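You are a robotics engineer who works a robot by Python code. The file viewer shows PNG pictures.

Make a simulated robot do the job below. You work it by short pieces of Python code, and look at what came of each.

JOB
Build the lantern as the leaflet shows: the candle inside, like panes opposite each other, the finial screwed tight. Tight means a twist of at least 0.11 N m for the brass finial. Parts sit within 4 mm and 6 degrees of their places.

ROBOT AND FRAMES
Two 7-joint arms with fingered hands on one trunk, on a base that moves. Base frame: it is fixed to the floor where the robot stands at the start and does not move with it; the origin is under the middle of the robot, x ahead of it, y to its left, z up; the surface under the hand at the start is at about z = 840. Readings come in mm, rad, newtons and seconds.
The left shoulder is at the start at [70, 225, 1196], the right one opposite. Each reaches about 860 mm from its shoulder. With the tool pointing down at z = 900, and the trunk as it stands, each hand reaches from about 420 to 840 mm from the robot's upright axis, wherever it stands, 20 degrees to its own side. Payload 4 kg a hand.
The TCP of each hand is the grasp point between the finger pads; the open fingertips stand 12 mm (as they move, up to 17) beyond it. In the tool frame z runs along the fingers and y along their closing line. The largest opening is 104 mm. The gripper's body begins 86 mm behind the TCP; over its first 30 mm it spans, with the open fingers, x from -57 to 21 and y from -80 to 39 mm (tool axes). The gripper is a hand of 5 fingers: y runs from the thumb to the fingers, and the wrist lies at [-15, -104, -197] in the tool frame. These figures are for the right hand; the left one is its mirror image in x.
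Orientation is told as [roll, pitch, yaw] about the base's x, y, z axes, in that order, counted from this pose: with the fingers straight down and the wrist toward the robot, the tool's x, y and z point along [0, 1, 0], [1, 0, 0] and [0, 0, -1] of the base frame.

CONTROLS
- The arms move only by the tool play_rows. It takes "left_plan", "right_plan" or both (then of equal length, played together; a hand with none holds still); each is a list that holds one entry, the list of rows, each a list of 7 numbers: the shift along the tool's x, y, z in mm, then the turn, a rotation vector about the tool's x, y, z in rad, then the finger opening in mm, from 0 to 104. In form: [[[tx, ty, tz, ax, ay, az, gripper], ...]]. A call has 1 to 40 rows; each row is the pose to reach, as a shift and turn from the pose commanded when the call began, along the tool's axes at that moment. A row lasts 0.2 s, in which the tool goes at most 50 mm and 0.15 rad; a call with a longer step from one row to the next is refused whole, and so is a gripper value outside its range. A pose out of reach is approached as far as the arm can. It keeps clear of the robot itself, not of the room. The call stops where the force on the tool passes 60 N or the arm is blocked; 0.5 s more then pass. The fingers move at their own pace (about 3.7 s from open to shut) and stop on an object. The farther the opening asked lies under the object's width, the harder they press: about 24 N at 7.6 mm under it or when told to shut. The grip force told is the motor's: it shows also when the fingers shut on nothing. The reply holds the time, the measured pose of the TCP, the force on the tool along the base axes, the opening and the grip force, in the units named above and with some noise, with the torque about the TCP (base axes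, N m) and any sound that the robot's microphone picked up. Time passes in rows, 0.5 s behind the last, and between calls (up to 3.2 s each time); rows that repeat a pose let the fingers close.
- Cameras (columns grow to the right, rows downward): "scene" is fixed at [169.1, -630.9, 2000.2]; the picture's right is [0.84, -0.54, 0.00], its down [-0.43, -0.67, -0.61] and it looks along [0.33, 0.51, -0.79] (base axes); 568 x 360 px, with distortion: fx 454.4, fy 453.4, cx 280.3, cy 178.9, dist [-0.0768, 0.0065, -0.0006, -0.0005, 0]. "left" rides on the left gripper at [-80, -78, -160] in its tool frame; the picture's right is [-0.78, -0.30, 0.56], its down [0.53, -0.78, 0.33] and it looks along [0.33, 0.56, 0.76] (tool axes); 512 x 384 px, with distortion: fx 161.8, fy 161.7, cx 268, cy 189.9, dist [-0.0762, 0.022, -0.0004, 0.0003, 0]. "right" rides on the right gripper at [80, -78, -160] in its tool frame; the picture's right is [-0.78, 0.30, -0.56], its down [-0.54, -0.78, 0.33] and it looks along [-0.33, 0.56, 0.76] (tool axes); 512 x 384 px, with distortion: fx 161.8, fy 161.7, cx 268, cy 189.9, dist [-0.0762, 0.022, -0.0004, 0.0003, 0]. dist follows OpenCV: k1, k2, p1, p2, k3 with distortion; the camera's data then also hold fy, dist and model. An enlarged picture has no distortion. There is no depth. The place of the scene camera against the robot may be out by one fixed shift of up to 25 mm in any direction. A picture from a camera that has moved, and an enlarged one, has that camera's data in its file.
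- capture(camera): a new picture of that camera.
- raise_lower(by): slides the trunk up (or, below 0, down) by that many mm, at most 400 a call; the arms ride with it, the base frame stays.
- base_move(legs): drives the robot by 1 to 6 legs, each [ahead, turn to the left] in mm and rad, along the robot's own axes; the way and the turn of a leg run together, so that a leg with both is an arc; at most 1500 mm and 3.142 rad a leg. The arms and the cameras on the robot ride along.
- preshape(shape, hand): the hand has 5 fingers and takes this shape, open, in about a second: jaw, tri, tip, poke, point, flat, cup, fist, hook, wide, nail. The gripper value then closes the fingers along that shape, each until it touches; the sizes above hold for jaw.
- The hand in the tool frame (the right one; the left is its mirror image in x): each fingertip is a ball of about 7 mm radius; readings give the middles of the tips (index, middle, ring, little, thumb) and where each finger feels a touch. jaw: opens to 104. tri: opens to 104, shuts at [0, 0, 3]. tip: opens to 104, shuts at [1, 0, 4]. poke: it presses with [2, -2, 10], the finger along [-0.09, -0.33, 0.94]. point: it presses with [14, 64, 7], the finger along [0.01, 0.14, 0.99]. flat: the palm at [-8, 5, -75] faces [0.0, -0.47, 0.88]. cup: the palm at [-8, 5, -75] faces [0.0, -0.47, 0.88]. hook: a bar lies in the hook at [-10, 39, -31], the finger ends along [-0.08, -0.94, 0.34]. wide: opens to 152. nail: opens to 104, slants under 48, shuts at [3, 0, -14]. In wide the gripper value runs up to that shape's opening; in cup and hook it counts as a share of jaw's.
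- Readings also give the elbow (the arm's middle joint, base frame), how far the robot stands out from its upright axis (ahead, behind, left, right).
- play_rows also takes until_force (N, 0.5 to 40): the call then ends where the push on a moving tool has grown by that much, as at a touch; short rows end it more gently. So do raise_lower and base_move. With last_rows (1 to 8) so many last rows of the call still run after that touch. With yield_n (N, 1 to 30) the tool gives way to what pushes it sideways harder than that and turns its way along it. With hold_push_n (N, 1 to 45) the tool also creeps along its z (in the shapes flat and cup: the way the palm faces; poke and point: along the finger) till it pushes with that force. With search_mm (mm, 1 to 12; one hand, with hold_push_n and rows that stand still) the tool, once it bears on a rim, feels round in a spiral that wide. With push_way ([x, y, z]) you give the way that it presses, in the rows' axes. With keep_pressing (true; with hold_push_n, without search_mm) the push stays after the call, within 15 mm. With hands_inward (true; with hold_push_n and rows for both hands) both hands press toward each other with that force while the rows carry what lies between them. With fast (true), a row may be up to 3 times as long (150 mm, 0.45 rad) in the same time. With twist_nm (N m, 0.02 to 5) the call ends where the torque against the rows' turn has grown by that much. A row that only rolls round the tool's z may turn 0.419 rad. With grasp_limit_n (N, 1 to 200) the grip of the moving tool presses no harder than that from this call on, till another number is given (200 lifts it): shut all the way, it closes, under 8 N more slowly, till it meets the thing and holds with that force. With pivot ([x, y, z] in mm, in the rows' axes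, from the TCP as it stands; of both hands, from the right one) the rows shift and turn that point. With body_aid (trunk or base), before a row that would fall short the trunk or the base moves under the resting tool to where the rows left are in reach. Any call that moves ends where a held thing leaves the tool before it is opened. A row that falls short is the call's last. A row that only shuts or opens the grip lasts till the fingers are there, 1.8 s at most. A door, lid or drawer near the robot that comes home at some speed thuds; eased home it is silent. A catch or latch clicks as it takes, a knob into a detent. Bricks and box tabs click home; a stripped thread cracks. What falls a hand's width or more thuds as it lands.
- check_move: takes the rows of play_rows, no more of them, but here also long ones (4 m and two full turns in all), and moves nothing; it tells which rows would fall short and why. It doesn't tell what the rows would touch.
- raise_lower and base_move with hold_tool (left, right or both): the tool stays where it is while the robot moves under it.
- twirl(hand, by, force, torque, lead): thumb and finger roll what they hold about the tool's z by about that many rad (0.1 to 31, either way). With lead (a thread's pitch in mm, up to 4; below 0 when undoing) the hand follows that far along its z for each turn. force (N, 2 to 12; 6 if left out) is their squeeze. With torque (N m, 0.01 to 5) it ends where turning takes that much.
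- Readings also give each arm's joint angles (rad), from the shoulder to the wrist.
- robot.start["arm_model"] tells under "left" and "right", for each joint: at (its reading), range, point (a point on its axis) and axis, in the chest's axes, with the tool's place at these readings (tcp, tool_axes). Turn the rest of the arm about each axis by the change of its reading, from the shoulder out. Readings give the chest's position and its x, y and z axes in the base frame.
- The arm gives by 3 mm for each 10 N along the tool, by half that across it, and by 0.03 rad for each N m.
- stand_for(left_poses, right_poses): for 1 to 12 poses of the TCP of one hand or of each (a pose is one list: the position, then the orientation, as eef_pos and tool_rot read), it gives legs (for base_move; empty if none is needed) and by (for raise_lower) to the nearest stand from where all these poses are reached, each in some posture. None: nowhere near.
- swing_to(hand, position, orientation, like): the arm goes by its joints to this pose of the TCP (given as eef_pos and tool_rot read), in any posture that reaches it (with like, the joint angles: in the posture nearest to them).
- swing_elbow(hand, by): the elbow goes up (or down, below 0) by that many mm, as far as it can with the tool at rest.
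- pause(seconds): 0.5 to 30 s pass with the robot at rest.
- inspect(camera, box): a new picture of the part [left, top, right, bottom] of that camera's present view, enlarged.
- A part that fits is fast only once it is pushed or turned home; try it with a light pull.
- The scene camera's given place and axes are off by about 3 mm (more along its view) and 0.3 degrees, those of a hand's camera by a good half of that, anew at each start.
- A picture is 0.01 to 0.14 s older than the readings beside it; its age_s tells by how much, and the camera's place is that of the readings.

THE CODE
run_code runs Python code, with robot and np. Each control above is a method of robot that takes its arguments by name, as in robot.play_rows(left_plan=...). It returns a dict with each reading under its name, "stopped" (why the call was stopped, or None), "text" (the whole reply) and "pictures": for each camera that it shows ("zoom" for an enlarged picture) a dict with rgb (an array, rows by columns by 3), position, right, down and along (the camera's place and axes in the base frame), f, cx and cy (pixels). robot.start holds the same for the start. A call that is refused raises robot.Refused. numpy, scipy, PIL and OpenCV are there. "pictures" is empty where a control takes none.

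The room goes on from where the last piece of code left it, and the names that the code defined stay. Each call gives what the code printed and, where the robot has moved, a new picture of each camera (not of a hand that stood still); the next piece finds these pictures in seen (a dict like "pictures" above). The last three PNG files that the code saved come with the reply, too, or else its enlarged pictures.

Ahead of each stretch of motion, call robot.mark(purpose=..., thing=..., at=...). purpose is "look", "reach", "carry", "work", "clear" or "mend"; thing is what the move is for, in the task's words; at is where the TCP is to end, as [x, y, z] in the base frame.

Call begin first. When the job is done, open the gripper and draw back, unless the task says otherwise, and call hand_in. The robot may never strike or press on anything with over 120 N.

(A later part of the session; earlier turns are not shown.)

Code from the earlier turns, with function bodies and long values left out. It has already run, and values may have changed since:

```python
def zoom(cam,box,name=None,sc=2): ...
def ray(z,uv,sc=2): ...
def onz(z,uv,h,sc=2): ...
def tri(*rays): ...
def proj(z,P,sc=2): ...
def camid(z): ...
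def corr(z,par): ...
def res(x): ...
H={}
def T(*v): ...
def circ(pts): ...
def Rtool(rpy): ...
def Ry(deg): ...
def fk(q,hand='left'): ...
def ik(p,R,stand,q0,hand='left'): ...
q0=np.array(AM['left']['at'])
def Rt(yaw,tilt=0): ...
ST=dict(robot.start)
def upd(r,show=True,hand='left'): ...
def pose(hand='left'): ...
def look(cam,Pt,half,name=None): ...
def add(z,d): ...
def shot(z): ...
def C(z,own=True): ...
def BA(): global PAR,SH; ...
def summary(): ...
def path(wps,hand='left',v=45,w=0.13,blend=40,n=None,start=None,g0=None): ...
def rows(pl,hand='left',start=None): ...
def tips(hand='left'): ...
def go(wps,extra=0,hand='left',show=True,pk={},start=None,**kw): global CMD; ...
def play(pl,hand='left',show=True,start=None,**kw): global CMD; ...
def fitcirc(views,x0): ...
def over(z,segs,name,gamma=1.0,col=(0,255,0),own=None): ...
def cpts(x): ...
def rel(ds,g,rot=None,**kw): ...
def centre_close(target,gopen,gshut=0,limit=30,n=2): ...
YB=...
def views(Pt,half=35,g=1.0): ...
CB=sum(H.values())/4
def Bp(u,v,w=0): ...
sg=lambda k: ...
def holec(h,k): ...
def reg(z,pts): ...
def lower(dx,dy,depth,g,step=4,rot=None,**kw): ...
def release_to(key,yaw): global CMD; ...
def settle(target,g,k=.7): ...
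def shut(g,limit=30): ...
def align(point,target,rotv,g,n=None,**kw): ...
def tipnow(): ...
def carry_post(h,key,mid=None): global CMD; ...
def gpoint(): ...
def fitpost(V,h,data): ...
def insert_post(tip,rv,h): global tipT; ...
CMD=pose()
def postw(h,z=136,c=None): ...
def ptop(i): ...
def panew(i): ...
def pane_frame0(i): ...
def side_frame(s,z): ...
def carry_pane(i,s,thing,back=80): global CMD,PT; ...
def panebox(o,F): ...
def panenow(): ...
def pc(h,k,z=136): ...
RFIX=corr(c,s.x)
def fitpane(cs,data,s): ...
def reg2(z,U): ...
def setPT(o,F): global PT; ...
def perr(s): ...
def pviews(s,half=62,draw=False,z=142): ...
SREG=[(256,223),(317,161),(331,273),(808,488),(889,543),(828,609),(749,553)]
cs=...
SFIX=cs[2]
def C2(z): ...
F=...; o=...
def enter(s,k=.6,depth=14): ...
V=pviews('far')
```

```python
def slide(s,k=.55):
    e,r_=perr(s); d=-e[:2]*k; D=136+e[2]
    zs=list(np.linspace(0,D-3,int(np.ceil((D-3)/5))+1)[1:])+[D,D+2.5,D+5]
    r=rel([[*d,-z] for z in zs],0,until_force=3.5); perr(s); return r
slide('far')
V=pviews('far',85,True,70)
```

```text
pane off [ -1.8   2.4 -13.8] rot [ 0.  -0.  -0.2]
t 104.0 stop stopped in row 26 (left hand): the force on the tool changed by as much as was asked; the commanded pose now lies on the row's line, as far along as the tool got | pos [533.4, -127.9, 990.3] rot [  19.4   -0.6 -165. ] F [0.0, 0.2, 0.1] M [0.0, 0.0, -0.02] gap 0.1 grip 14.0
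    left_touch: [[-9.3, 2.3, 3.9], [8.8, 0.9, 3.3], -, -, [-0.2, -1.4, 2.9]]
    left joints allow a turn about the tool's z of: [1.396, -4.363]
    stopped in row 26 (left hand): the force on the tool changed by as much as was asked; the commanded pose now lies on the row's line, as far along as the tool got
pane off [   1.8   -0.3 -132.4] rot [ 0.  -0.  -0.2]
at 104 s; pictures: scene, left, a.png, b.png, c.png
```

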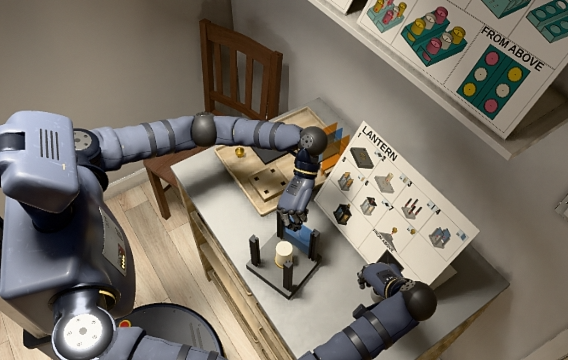

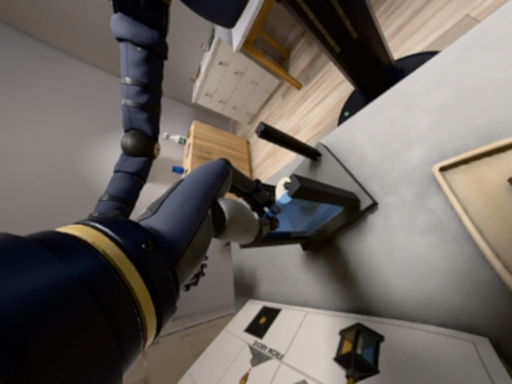

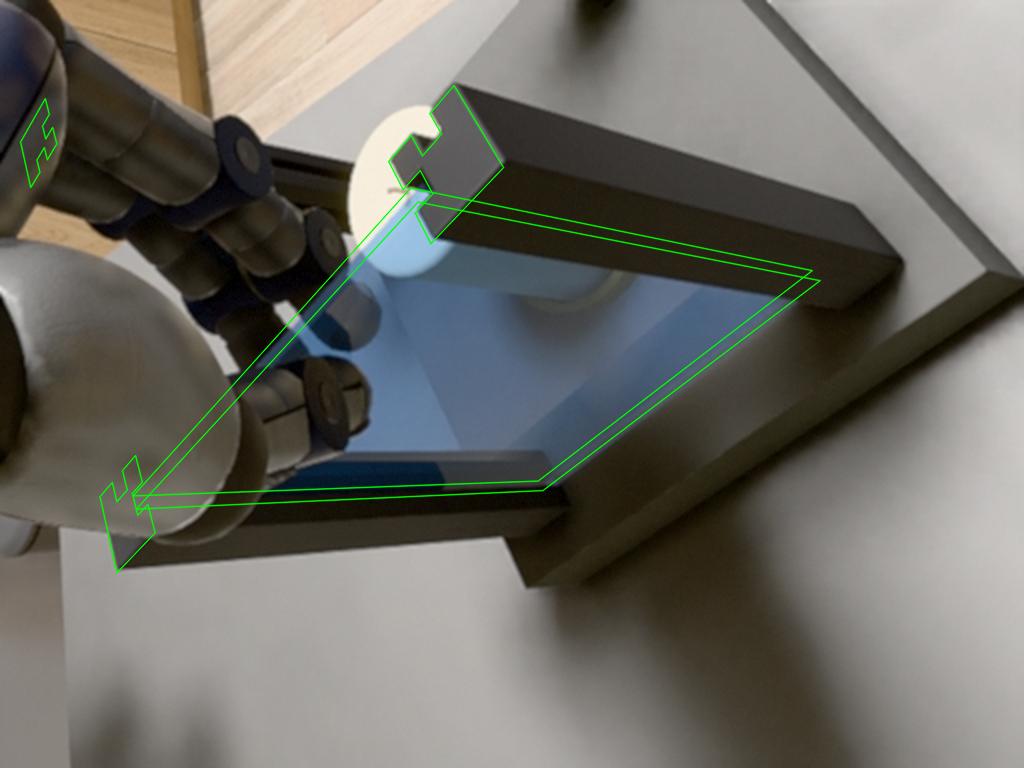

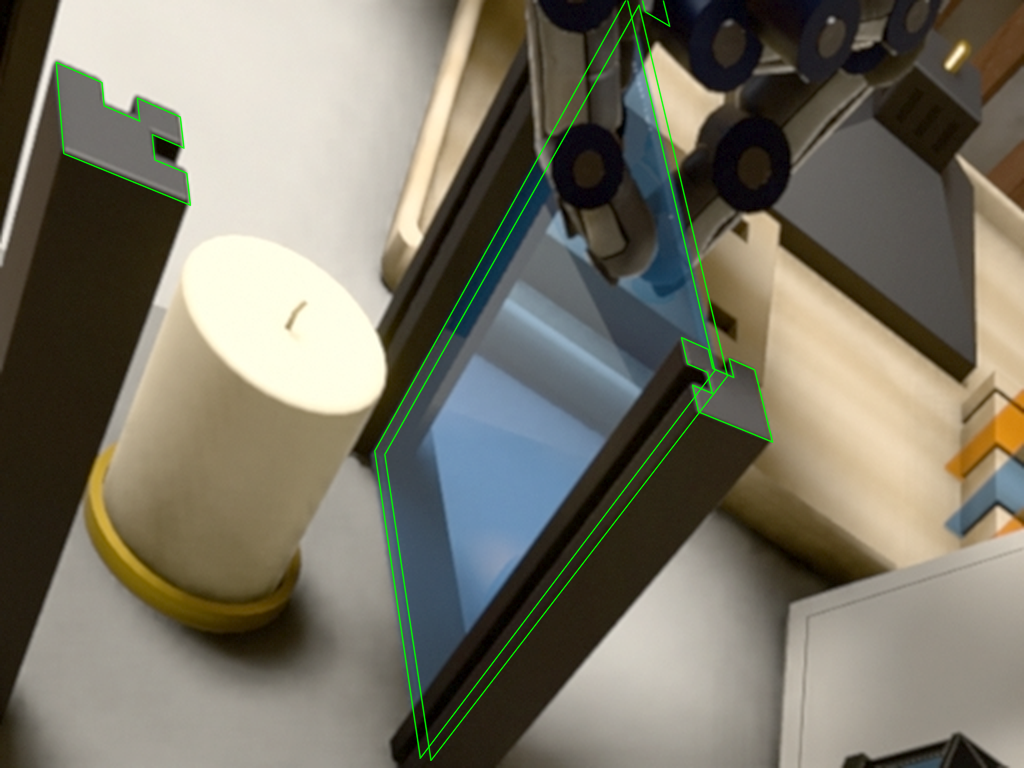

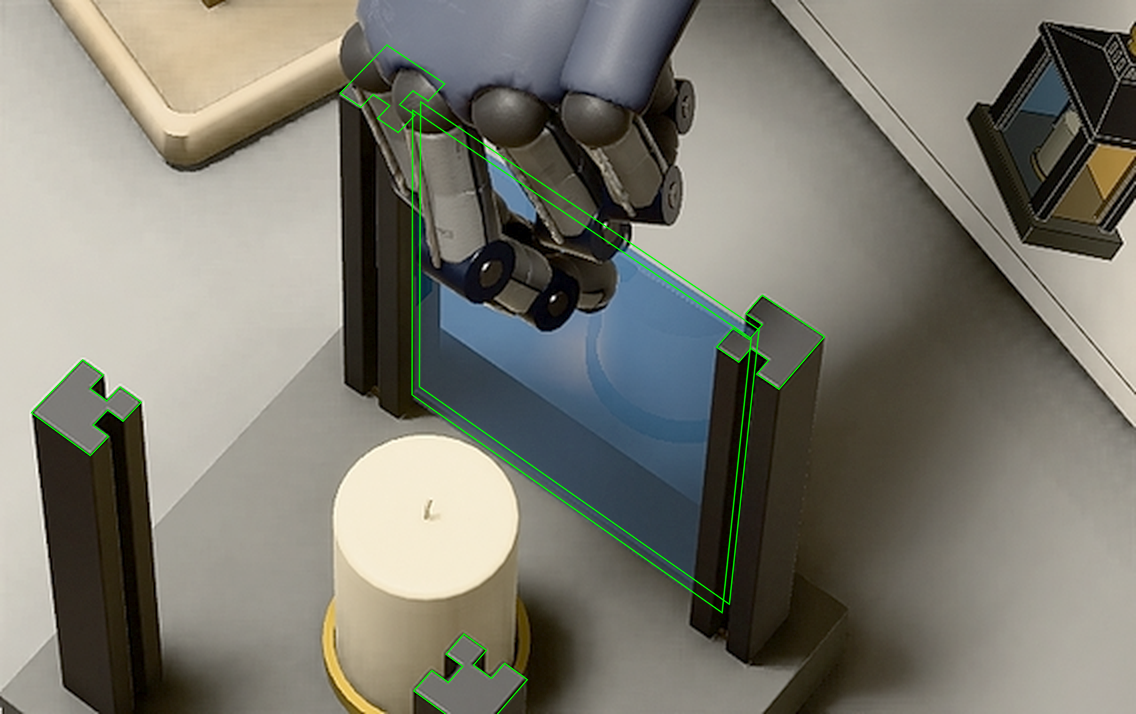

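```python
def camclear(q):
    p,R,pts=fk(q); c=p+R@[-80,-78,-160]; a,b=pts[3],pts[5]; t=np.clip((c-a)@(b-a)/((b-a)@(b-a)),0,1); return np.linalg.norm(c-a-t*(b-a))
print(camclear([1.484,0.276,-0.923,1.182,1.909,-1.822,-1.597]),camclear(ST['left_joint angles']))
for yaw in (YB-180,YB):
  for tl in (5,12,20):
    for h in (1196,1270,1340):
        q,e,m,pts=ik(Bp(-55,0,272),Rt(yaw,tl),(0,0,-.27,h),np.array(ST['left_joint angles']) if yaw<0 else q0)
        print(round(yaw),tl,h,round(e,1),round(m,2),pts[3],round(camclear(q)))
for tl in (8,12,20):
    g=ptop(3)-[1.3,1,10.5]
    pl=path([(CMD[0]+[0,0,50],CMD[1],16),(g+[0,0,60],Rt(-90,tl),16),(g,Rt(-90,tl),16),(g+[-80,0,170],Rt(-90,tl),16),(Bp(-55,0,290),Rt(YB,tl),16),(Bp(-55,0,120),Rt(YB,tl),16)],start=CMD,v=70,w=.2,blend=1)
    print(tl,len(pl),robot.check_move(left_plan=[rows(pl,start=CMD)])['text'].split('\nleft fing')[0])
```

```text
20.998141377195243 44.78986699918987
-162 5 1196 0.0 0.35 [ 452.   160.4 1245.2] 37
-162 5 1270 0.0 0.44 [ 456.6  169.4 1275.7] 44
-162 5 1340 0.0 0.5 [ 455.   173.4 1304. ] 50
-162 12 1196 0.0 0.43 [ 455.6  181.8 1231.3] 43
-162 12 1270 0.0 0.51 [ 457.7  191.4 1261.3] 50
-162 12 1340 0.0 0.58 [ 454.   196.2 1289.6] 56
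-162 20 1196 0.0 0.51 [ 457.4  204.3 1211.9] 51
-162 20 1270 0.0 0.59 [ 456.2  214.5 1241.6] 58
-162 20 1340 0.0 0.66 [ 449.6  220.3 1270. ] 63
18 5 1196 0.0 0.34 [ 360.4  102.9 1410.2] 105
18 5 1270 0.0 0.35 [ 386.9   88.9 1443.1] 105
18 5 1340 0.0 0.33 [ 410.8   76.6 1458.9] 105
18 12 1196 0.0 0.27 [ 353.1   81.4 1407.4] 105
18 12 1270 0.0 0.28 [ 379.6   69.  1440.2] 105
18 12 1340 0.0 0.27 [ 402.5   57.8 1457.5] 105
18 20 1196 0.1 0.19 [ 345.4   56.6 1400.2] 105
18 20 1270 0.0 0.21 [ 371.7   46.  1432.5] 105
18 20 1340 0.0 0.2 [ 393.6   36.3 1450.4] 105
8 25 left hand would fall short: row 8, 9, 22, 23, 24, 25 (row 8: joint 4 at its end (1 is at the shoulder); short by 19.0 mm and 0.07 rad; another posture of the arm reaches the last pose; with body_aid the robot looks for a place from which the rows are in reach)
12 25 left hand would fall short: row 22, 23, 24, 25 (row 22: joint 6, 7 at its end (1 is at the shoulder); short by 9.0 mm and 1.815 rad; another posture of the arm reaches the last pose; with body_aid the robot looks for a place from which the rows are in reach)
20 25 left hand would fall short: row 22, 23, 24, 25 (row 22: joint 5, 6 at its end (1 is at the shoulder); short by 10.0 mm and 1.99 rad; another posture of the arm reaches the last pose; with body_aid the robot looks for a place from which the rows are in reach)
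at 104 s; pictures: scene
```

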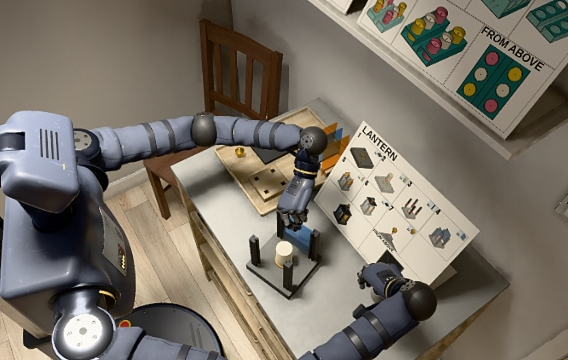

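```python
def to_pane(i,thing,prev,TL=22):
    global CMD
    CMD=pose(); p,R=CMD
    robot.mark(purpose='clear',thing=prev,at=(p+[0,0,55]).tolist())
    play([(p,R,16)],show=False)
    g=ptop(i)-[1.3,1,10.5]
    robot.mark(purpose='reach',thing=thing,at=g.tolist())
    pl=path([(p+[0,0,58],R,16,2.2),(g+[-110,0,85],Rt(-90,TL),16),(g+[0,0,70],Rt(-90,TL),16),(g+[0,0,28],Rt(-90,TL),16,1.8)],start=CMD,blend=30)
    tx=robot.check_move(left_plan=[rows(pl+[(g,Rt(-90,TL),16)],start=CMD)])['text']; print(tx.split('\n')[0])
    if not tx.startswith('every'): return
    play(pl)
    return g
def grip_pane(i,g):
    d=(g-pose()[0])*[.7,.7,1]
    go([(CMD[0]+d,CMD[1],16,1.6)]); e=pose()[0]-g; print(e)
    if np.abs(e).max()<3.2: shut(0,14)
    z=look('left',ptop(i)-[0,0,30],90); over(z,[panew(i)],'a.png',.8)
g=to_pane(3,'blue pane','blue pane')
z=look('left',ptop(3),70); over(z,[panew(3)],'a.png',.8)
z=look('scene',Bp(20,0,80),95); over(z,panebox(*side_frame('far',0))+[postw(h) for h in H],'b.png',.8,own=C2(z))
```

```text
every row is in reach
t 109.6 stop None | pos [794.9, 90.7, 994.5] rot [ 22.3  -0.1 -89.9] F [0.3, 0.5, 0.2] M [-0.01, -0.02, -0.02] gap 16.3 grip 0.0
    left joints allow a turn about the tool's z of: [0.349, -3.316]
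    err [-2.3  0.9 -1.7] [-0.1 -0.3  0.1]
at 110 s; pictures: scene, left, a.png, b.png
```

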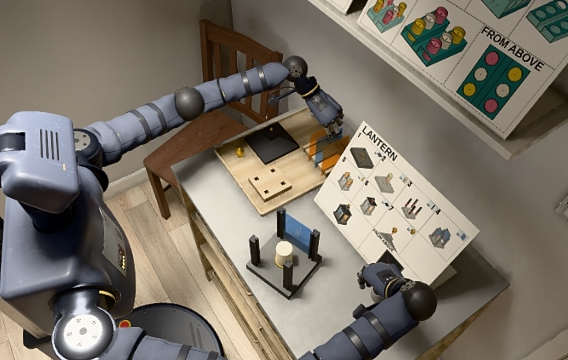

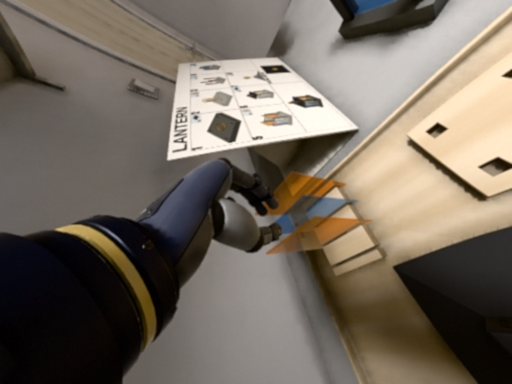

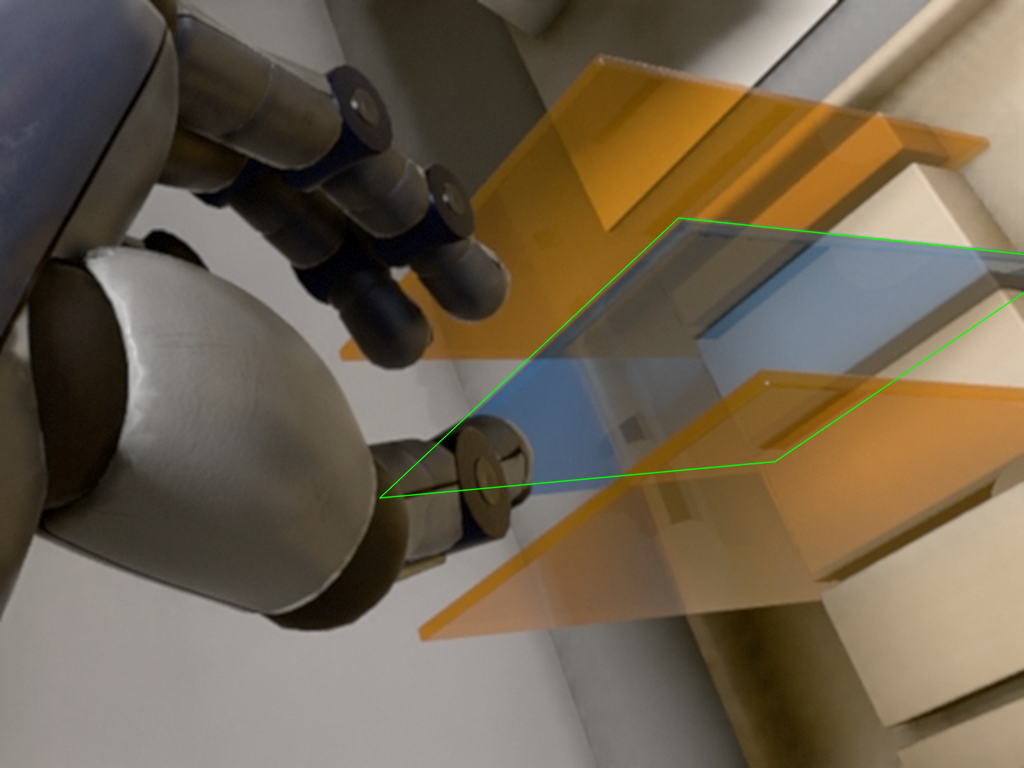

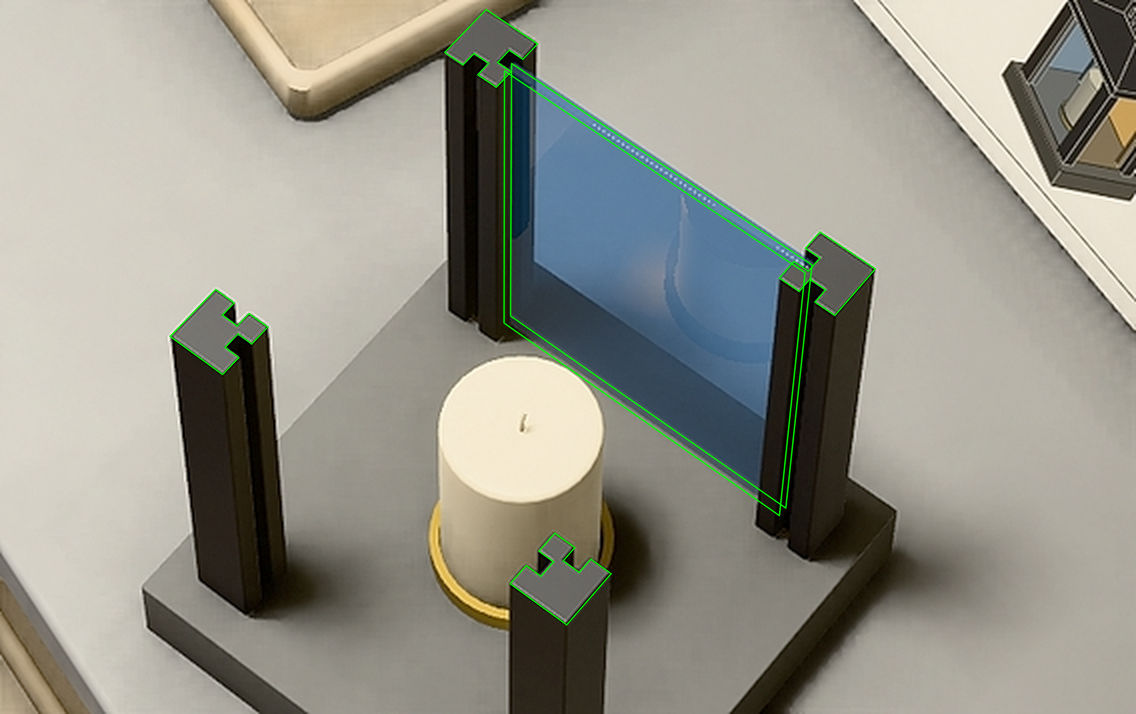

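```python
def grip_pane(i,g):
    d=(g-pose()[0])*[.7,.7,1]
    go([(CMD[0]+d,CMD[1],13,1.6)]); e=pose()[0]-g; print(e)
    if np.abs(e).max()<3.2: shut(0,14); return ST['left_grip_force']>10 and ST['text'].split('left_touch')[1].split('\n')[0].count('[')==4
if grip_pane(3,g):
    carry_pane(3,'near','blue pane')
    V=pviews('near')
```

```text
t 110.6 stop None | pos [799.4, 91.2, 967.7] rot [ 22.2  -0.1 -90. ] F [-0.5, 0.2, -0.6] M [0.01, 0.02, -0.03] gap 12.0 grip 0.1
    left joints allow a turn about the tool's z of: [0.175, -3.316]
    err [ 0.6  2.1 -2.1] [-0.1 -0.2  0. ]
[ 2.2  1.4 -0.5]
t 112.5 stop None | pos [799.3, 91.1, 967.6] rot [ 22.3  -0.2 -90.1] F [-0.1, 0.1, 1.4] M [-0.01, -0.03, -0.03] gap 0.0 grip 13.7
    left_mean force: [0.12, -0.12, 0.2]
    left_touch: [[-9.4, 1.7, 3.5], [8.9, 1.1, 5.4], -, -, [-0.2, -2.4, 3.7]]
    right_mean force: [0.04, -0.03, -0.11]
    left joints allow a turn about the tool's z of: [0.175, -3.316]
    err [ 0.5  2.  -2.2] [-0.2 -0.3 -0.1]
[[-8.7, 6.3, 4.2], [8.6, 5.9, 4.8], [24.7, -6.1, -62.7], [37.6, -6.8, -69.2], [-0.1, -6.2, 3.4]]
every row is in reach [ 430.  -162.7 1135.6]
t 116.9 stop None | pos [432.2, -164.3, 1137.8] rot [  22.2    1.1 -161.2] F [0.1, 0.5, -1.1] M [-0.02, -0.04, -0.01] gap 0.0 grip 14.2
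    left_touch: [[-10.5, 2.3, 4.4], [7.7, 1.5, 4.9], -, -, [-0.2, -0.3, 3.0]]
    left joints allow a turn about the tool's z of: [1.92, -3.84]
    err [ 2.2 -1.6  2.2] [0.1 0.2 0.2]
[[-9.3, 7.4, 3.9], [8.6, 5.9, 4.8], [24.9, -3.6, -64.1], [37.3, -4.7, -69.6], [-0.1, -6.0, 3.1]]
at 117 s; pictures: scene, left, a.png, b.png, c.png
```

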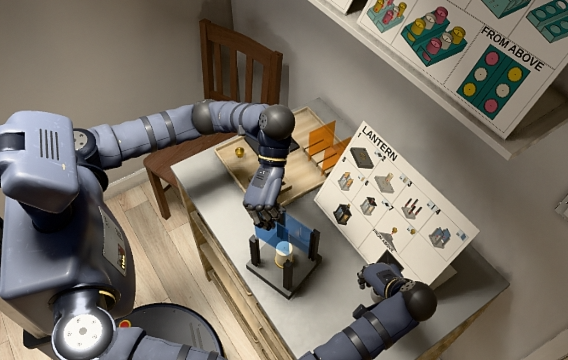

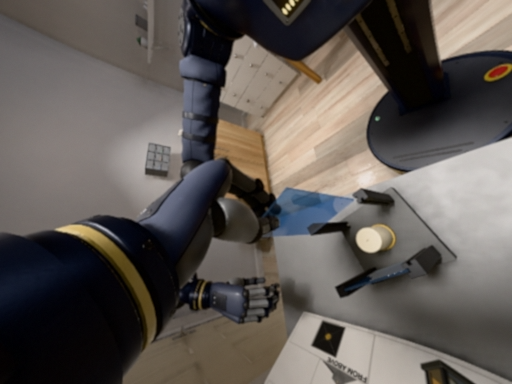

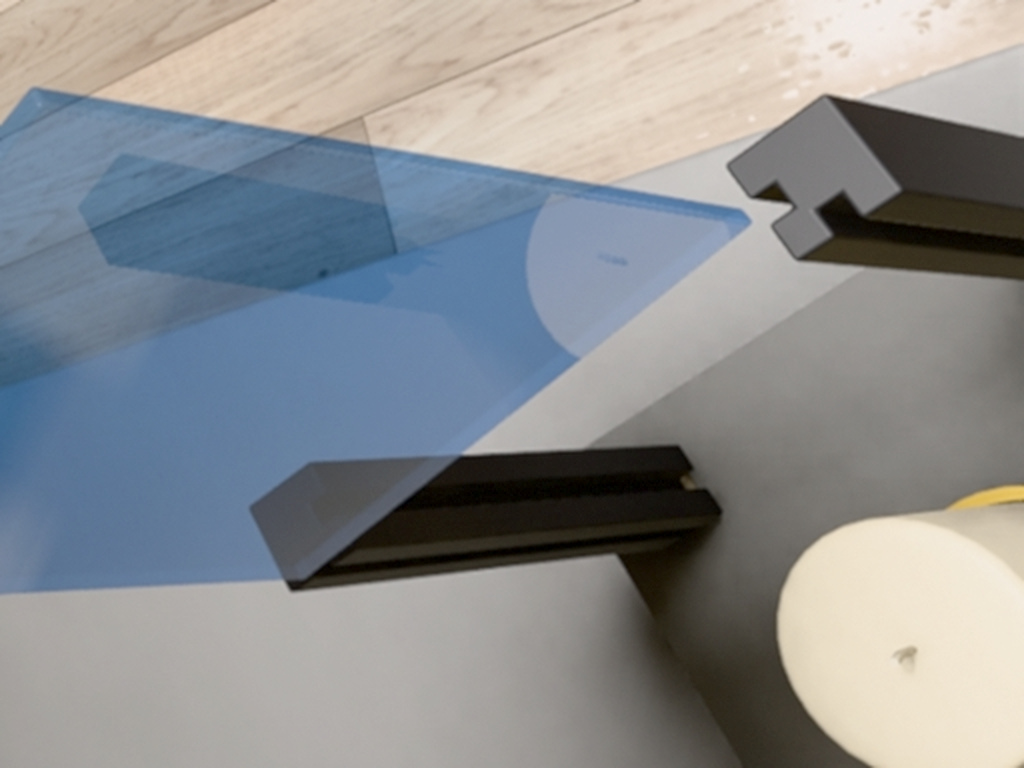

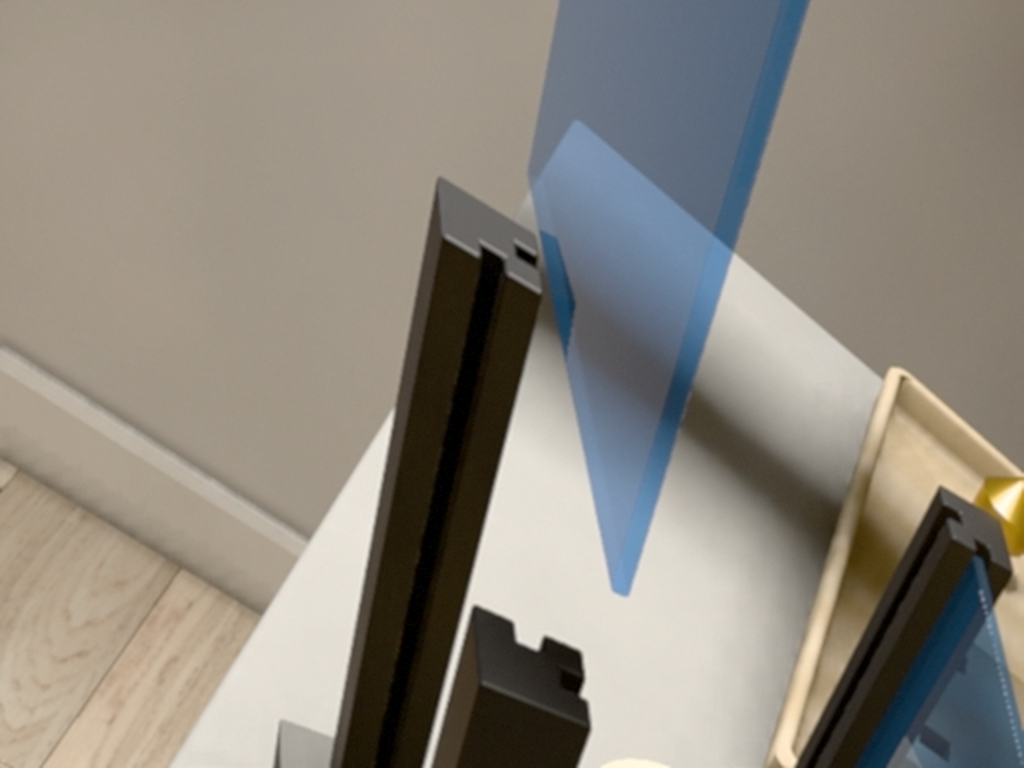

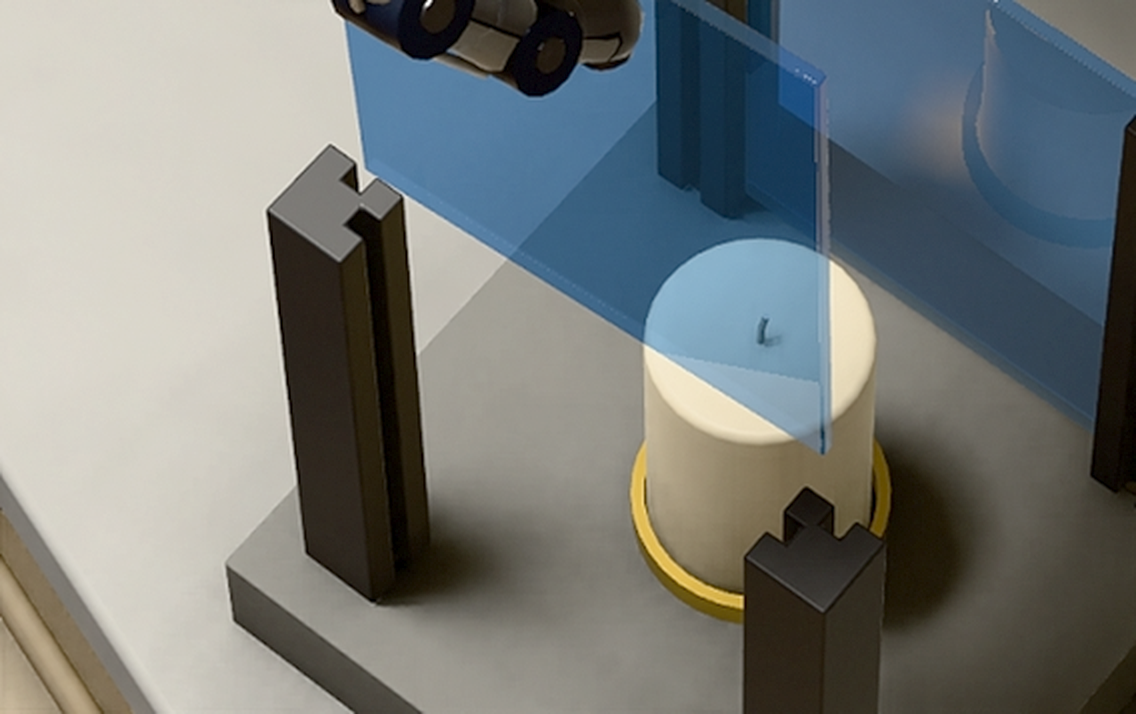

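```python
cs=[reg2(V[0],[(826,94),(904,191),(798,261),(725,165),(291,591),(248,509),(310,461)]),reg2(V[1],[(439,176),(443,237),(542,293),(473,605),(480,685),(592,727)]),reg2(V[2],[(331,144),(267,211),(342,263),(404,196),(807,487),(745,560),(823,613),(885,543)])]
o,F,rv=fitpane(cs,[[((-1,-1,1),(33,86)),((-1,1,0),(753,223)),((-1,-1,0),(742,208)),((1,1,0),(301,581)),((1,1,0),(1,1,1),(0,593)),((-1,1,0),(1,1,0),(464,452)),((-1,-1,1),(1,-1,1),(0,122))],
 [((1,-1,0),(611,592)),((1,1,0),(629,599)),((-1,-1,0),(-1,-1,1),(559,0)),((-1,-1,0),(527,173)),((1,1,0),(1,1,1),(811,0))],
 [((-1,-1,0),(364,168)),((1,-1,0),(823,456)),((1,1,0),(832,447)),((-1,-1,0),(-1,-1,1),(346,25)),((1,1,1),(827,76))]],'near')
def square(s):
    setPT(o,F); o2=side_frame(s,140)[0]
    align(o,o2+(o-o2)*[.1,.1,0],-rv,0,n=3); perr(s); return pviews(s)
V=square('near')
```

```text
reg left [-1.2  0.8] res 2.2
  reg right [-0.9  0.9] res 2.8
  reg scene [-1.1 -0. ] res 3.0
off (along,across,up) [-0.1  7.2 14.3] rot [2.6 0.6 3.7] dims [ 49.5 132.4] res [-1.  -0.7  1.2  1.4 -1.2 -0.1  1.4 -1.3  2.3  0.4  1.6 -0.1 -0.8  0.4 -0.7  0.1  0.4 -0.3  1.9  0.4  1.1  0.3  2.9  1.2 -1.3  2.3  0.7 -0.1 -0.3  0.8  0.3]
t 117.9 stop None | pos [428.6, -164.0, 1126.6] rot [  22.5   -1.5 -165. ] F [-1.0, -0.3, -1.3] M [-0.03, -0.03, 0.03] gap 0.0 grip 13.7
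    left_touch: [[-10.0, 2.4, 4.6], [8.5, 1.6, 4.1], -, -, [0.4, -1.4, 3.2]]
    left joints allow a turn about the tool's z of: [1.92, -3.84]
    err [ 0.  -2.2  1.2] [0.4 0.2 0.1]
point err [-2.2  0.1 -1. ]
pane off [-0.8 -1.4  3. ] rot [ 0.1  0.3 -0.2]
at 118 s; pictures: scene, left, a.png, b.png, c.png
```

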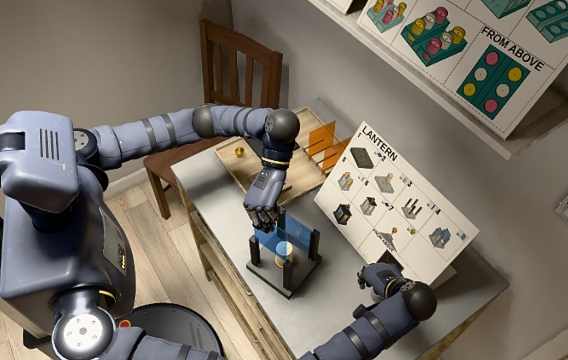

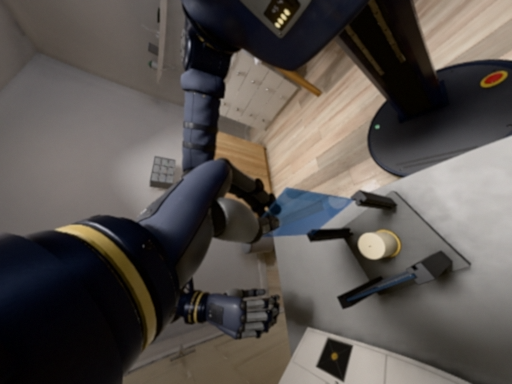

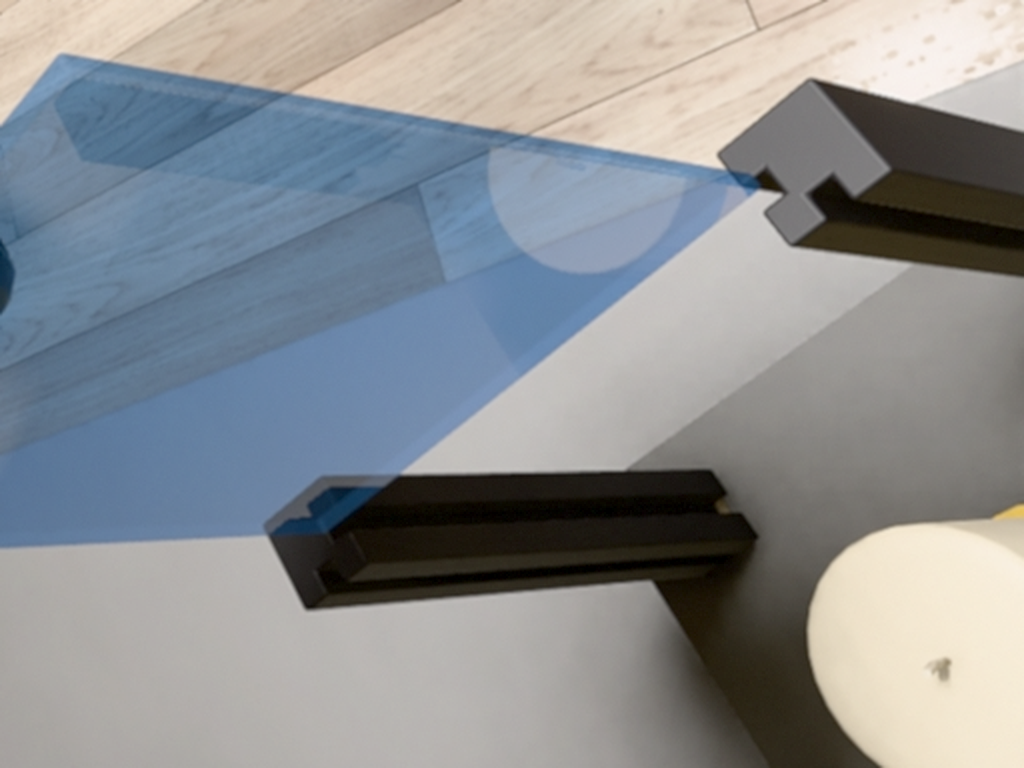

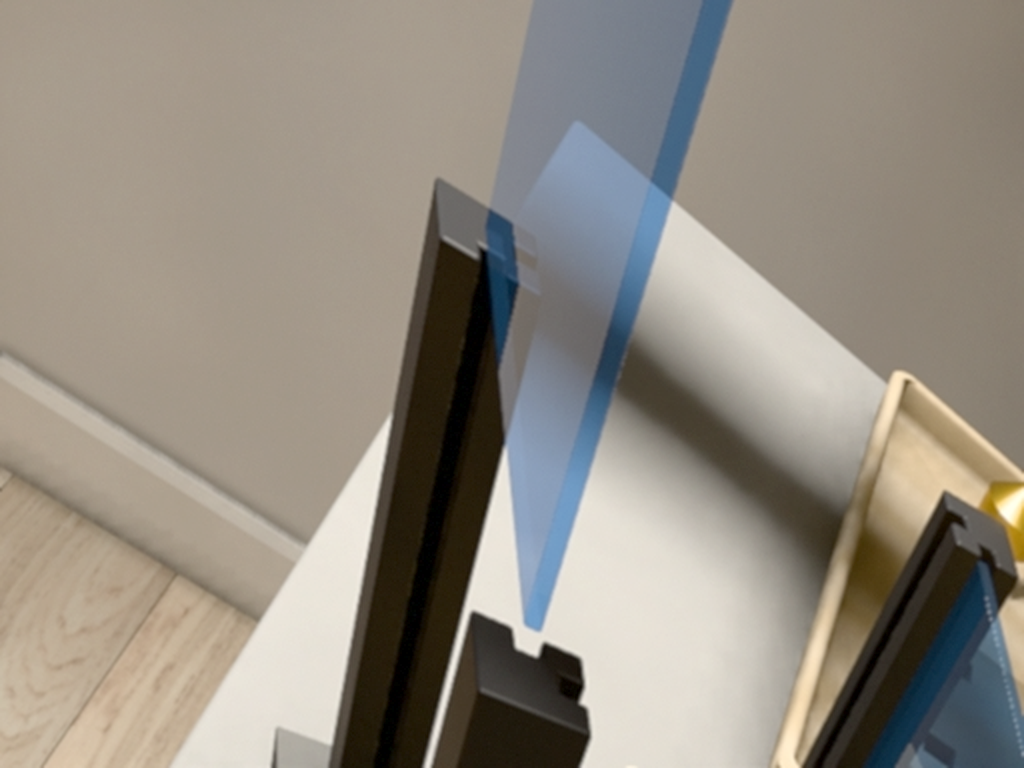

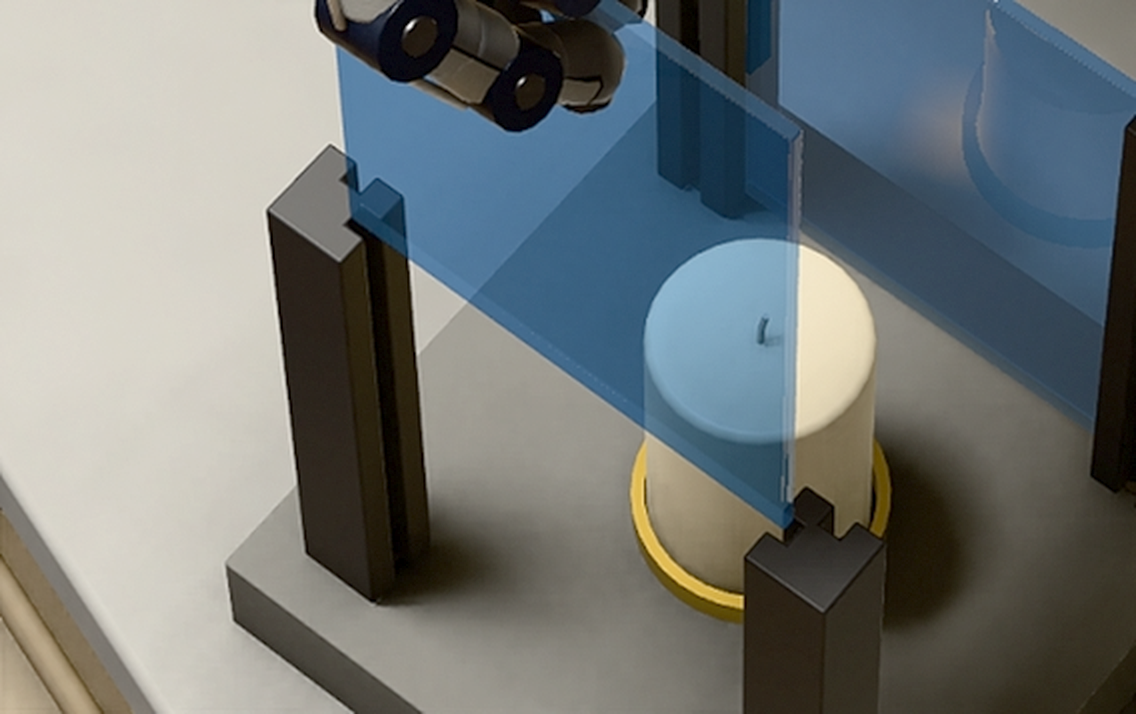

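```python
cs=[reg2(V[0],[(811,77),(893,169),(791,247),(716,155),(306,611),(262,526),(323,476)]),reg2(V[1],[(438,177),(442,240),(541,296),(471,611),(478,692),(591,735)]),reg2(V[2],[(331,144),(267,211),(342,263),(404,196),(807,487),(745,560),(823,613),(885,543)])]
o,F,rv=fitpane(cs,[[((-1,-1,1),(61,52)),((-1,1,0),(762,186)),((-1,-1,0),(-1,-1,1),(700,163)),((1,1,0),(326,533)),((1,1,0),(1,1,1),(0,547)),((-1,1,0),(1,1,0),(403,472)),((-1,-1,1),(1,-1,1),(0,123))],
 [((1,-1,0),(523,625)),((1,1,0),(541,633)),((-1,-1,0),(-1,-1,1),(533,0)),((-1,-1,0),(485,229)),((1,1,0),(1,1,1),(734,0))],
 [((-1,-1,0),(350,217)),((1,-1,0),(785,530)),((1,1,0),(795,519)),((-1,-1,0),(-1,-1,1),(337,52)),((1,1,1),(803,128))]],'near')
setPT(o,F)
enter('near'); V=pviews('near')
```

```text
reg left [-7.1  2.6] res 1.2
  reg right [0.4 1.6] res 2.6
  reg scene [-1.1 -0. ] res 3.0
off (along,across,up) [-0.2 -0.5  3.4] rot [0.  0.2 0. ] dims [ 49.3 132.5] res [-0.9 -0.9  0.2  2.5  0.8 -0.8  1.1  3.   0.4  1.4 -0.5 -0.   0.7  0.5  0.2 -0.2 -1.1  0.4 -0.   0.3 -2.3  1.1 -1.6 -0.2  2.1 -0.6  0.3 -2.7  0.1  0.4]
pane off [-0.2 -0.5  3.4] rot [0.  0.2 0. ]
t 119.8 stop None | pos [429.3, -163.4, 1109.4] rot [  22.5   -1.5 -164.9] F [0.5, -0.1, -0.2] M [-0.01, 0.02, -0.01] gap 0.0 grip 14.2
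    left_touch: [[-9.2, 1.5, 4.0], [7.8, 1.4, 3.2], -, -, [0.2, -1.4, 3.4]]
    left joints allow a turn about the tool's z of: [1.92, -3.84]
    err [ 0.4 -1.6  1.4] [0.4 0.2 0.2]
pane off [ -0.5   0.4 -13.8] rot [0.  0.2 0.2]
at 120 s; pictures: scene, left, a.png, b.png, c.png
```

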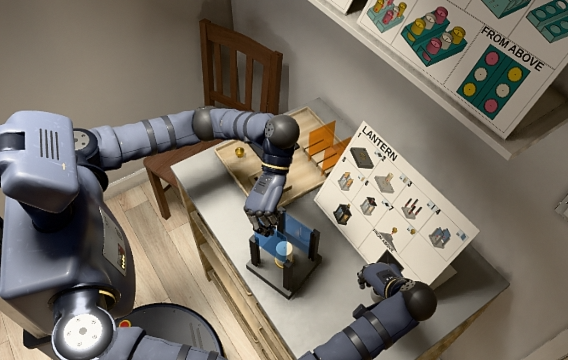

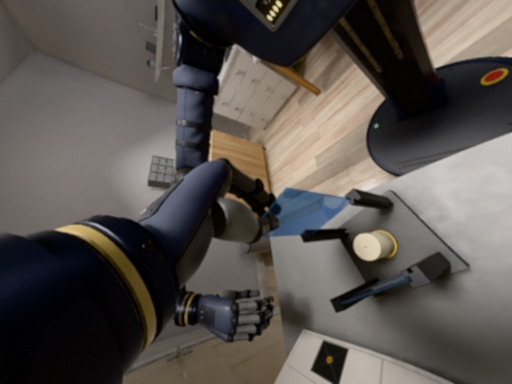

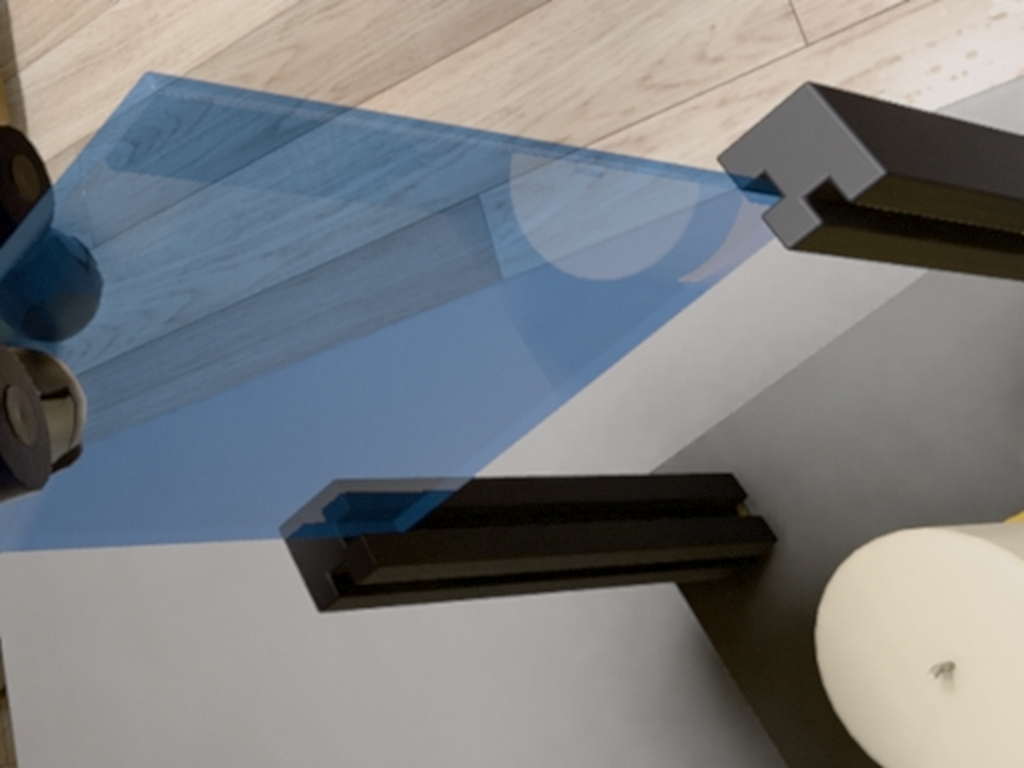

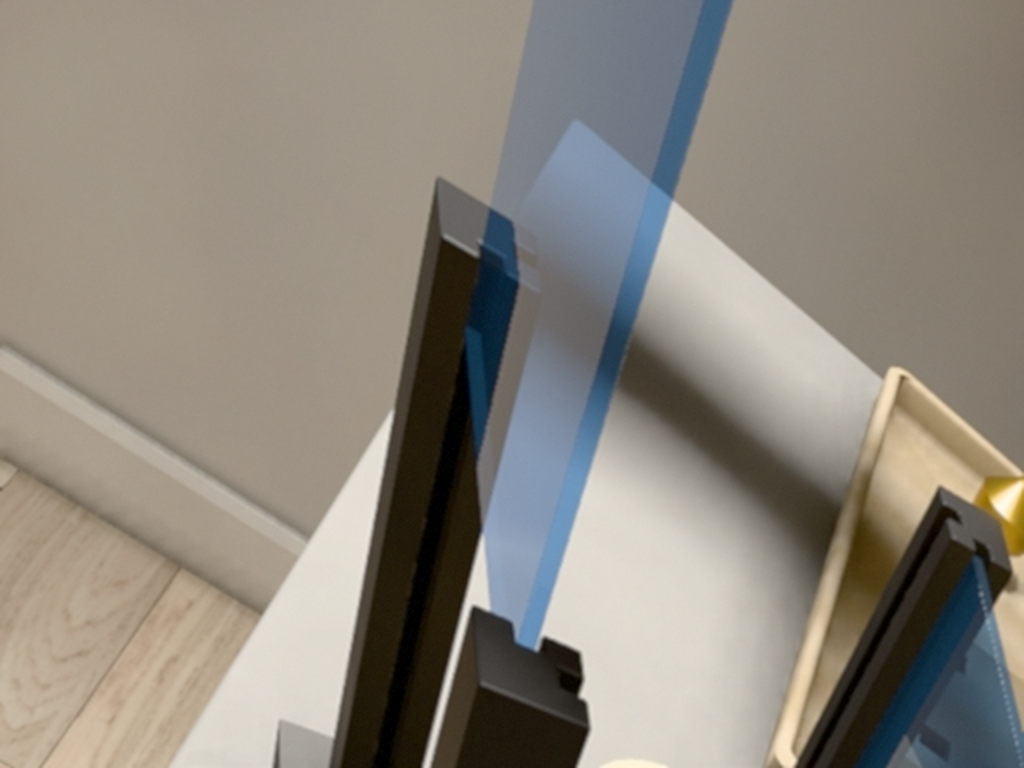

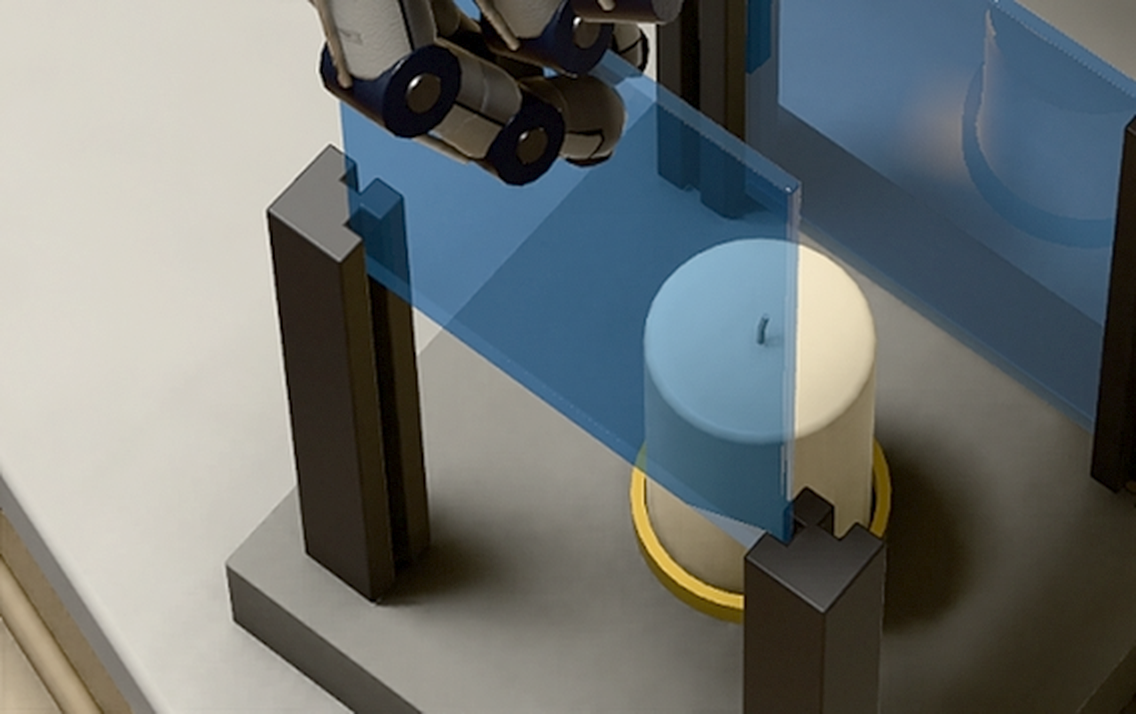

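```python
r=slide('near')
if r['stopped'] and panenow()[0][2]<CB[2]+4.5:
    g=to_pane(2,'amber pane','blue pane',20)
    z=look('left',ptop(2),70); over(z,[panew(2),panew(4)],'a.png',.8)
z=look('scene',Bp(0,0,80),110); over(z,panebox(*side_frame('near',0))+[postw(h) for h in H],'b.png',.8,own=C2(z))
```

```text
pane off [ -0.5   0.4 -13.8] rot [0.  0.2 0.2]
t 125.6 stop stopped in row 26 (left hand): the force on the tool changed by as much as was asked; the commanded pose now lies on the row's line, as far along as the tool got | pos [428.8, -164.6, 990.3] rot [  22.7   -1.5 -164.9] F [0.4, -1.3, 2.3] M [-0.01, -0.01, 0.0] gap 0.0 grip 13.6
    left_touch: [[-10.4, 1.3, 3.7], [6.6, 0.4, 4.4], -, -, [-0.5, -1.0, 2.7]]
    left joints allow a turn about the tool's z of: [1.92, -2.967]
    stopped in row 26 (left hand): the force on the tool changed by as much as was asked; the commanded pose now lies on the row's line, as far along as the tool got
pane off [   0.8   -0.5 -132.9] rot [0.  0.  0.2]
every row is in reach
t 131.2 stop None | pos [795.1, 125.7, 995.7] rot [ 19.8   0.  -89.8] F [-0.7, -0.3, -0.7] M [0.02, 0.01, 0.01] gap 17.7 grip 0.0
    left joints allow a turn about the tool's z of: [0.175, -3.316]
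    err [-2.3 -0.1 -0.5] [-0.   0.2  0.2]
at 131 s; pictures: scene, left, a.png, b.png
```

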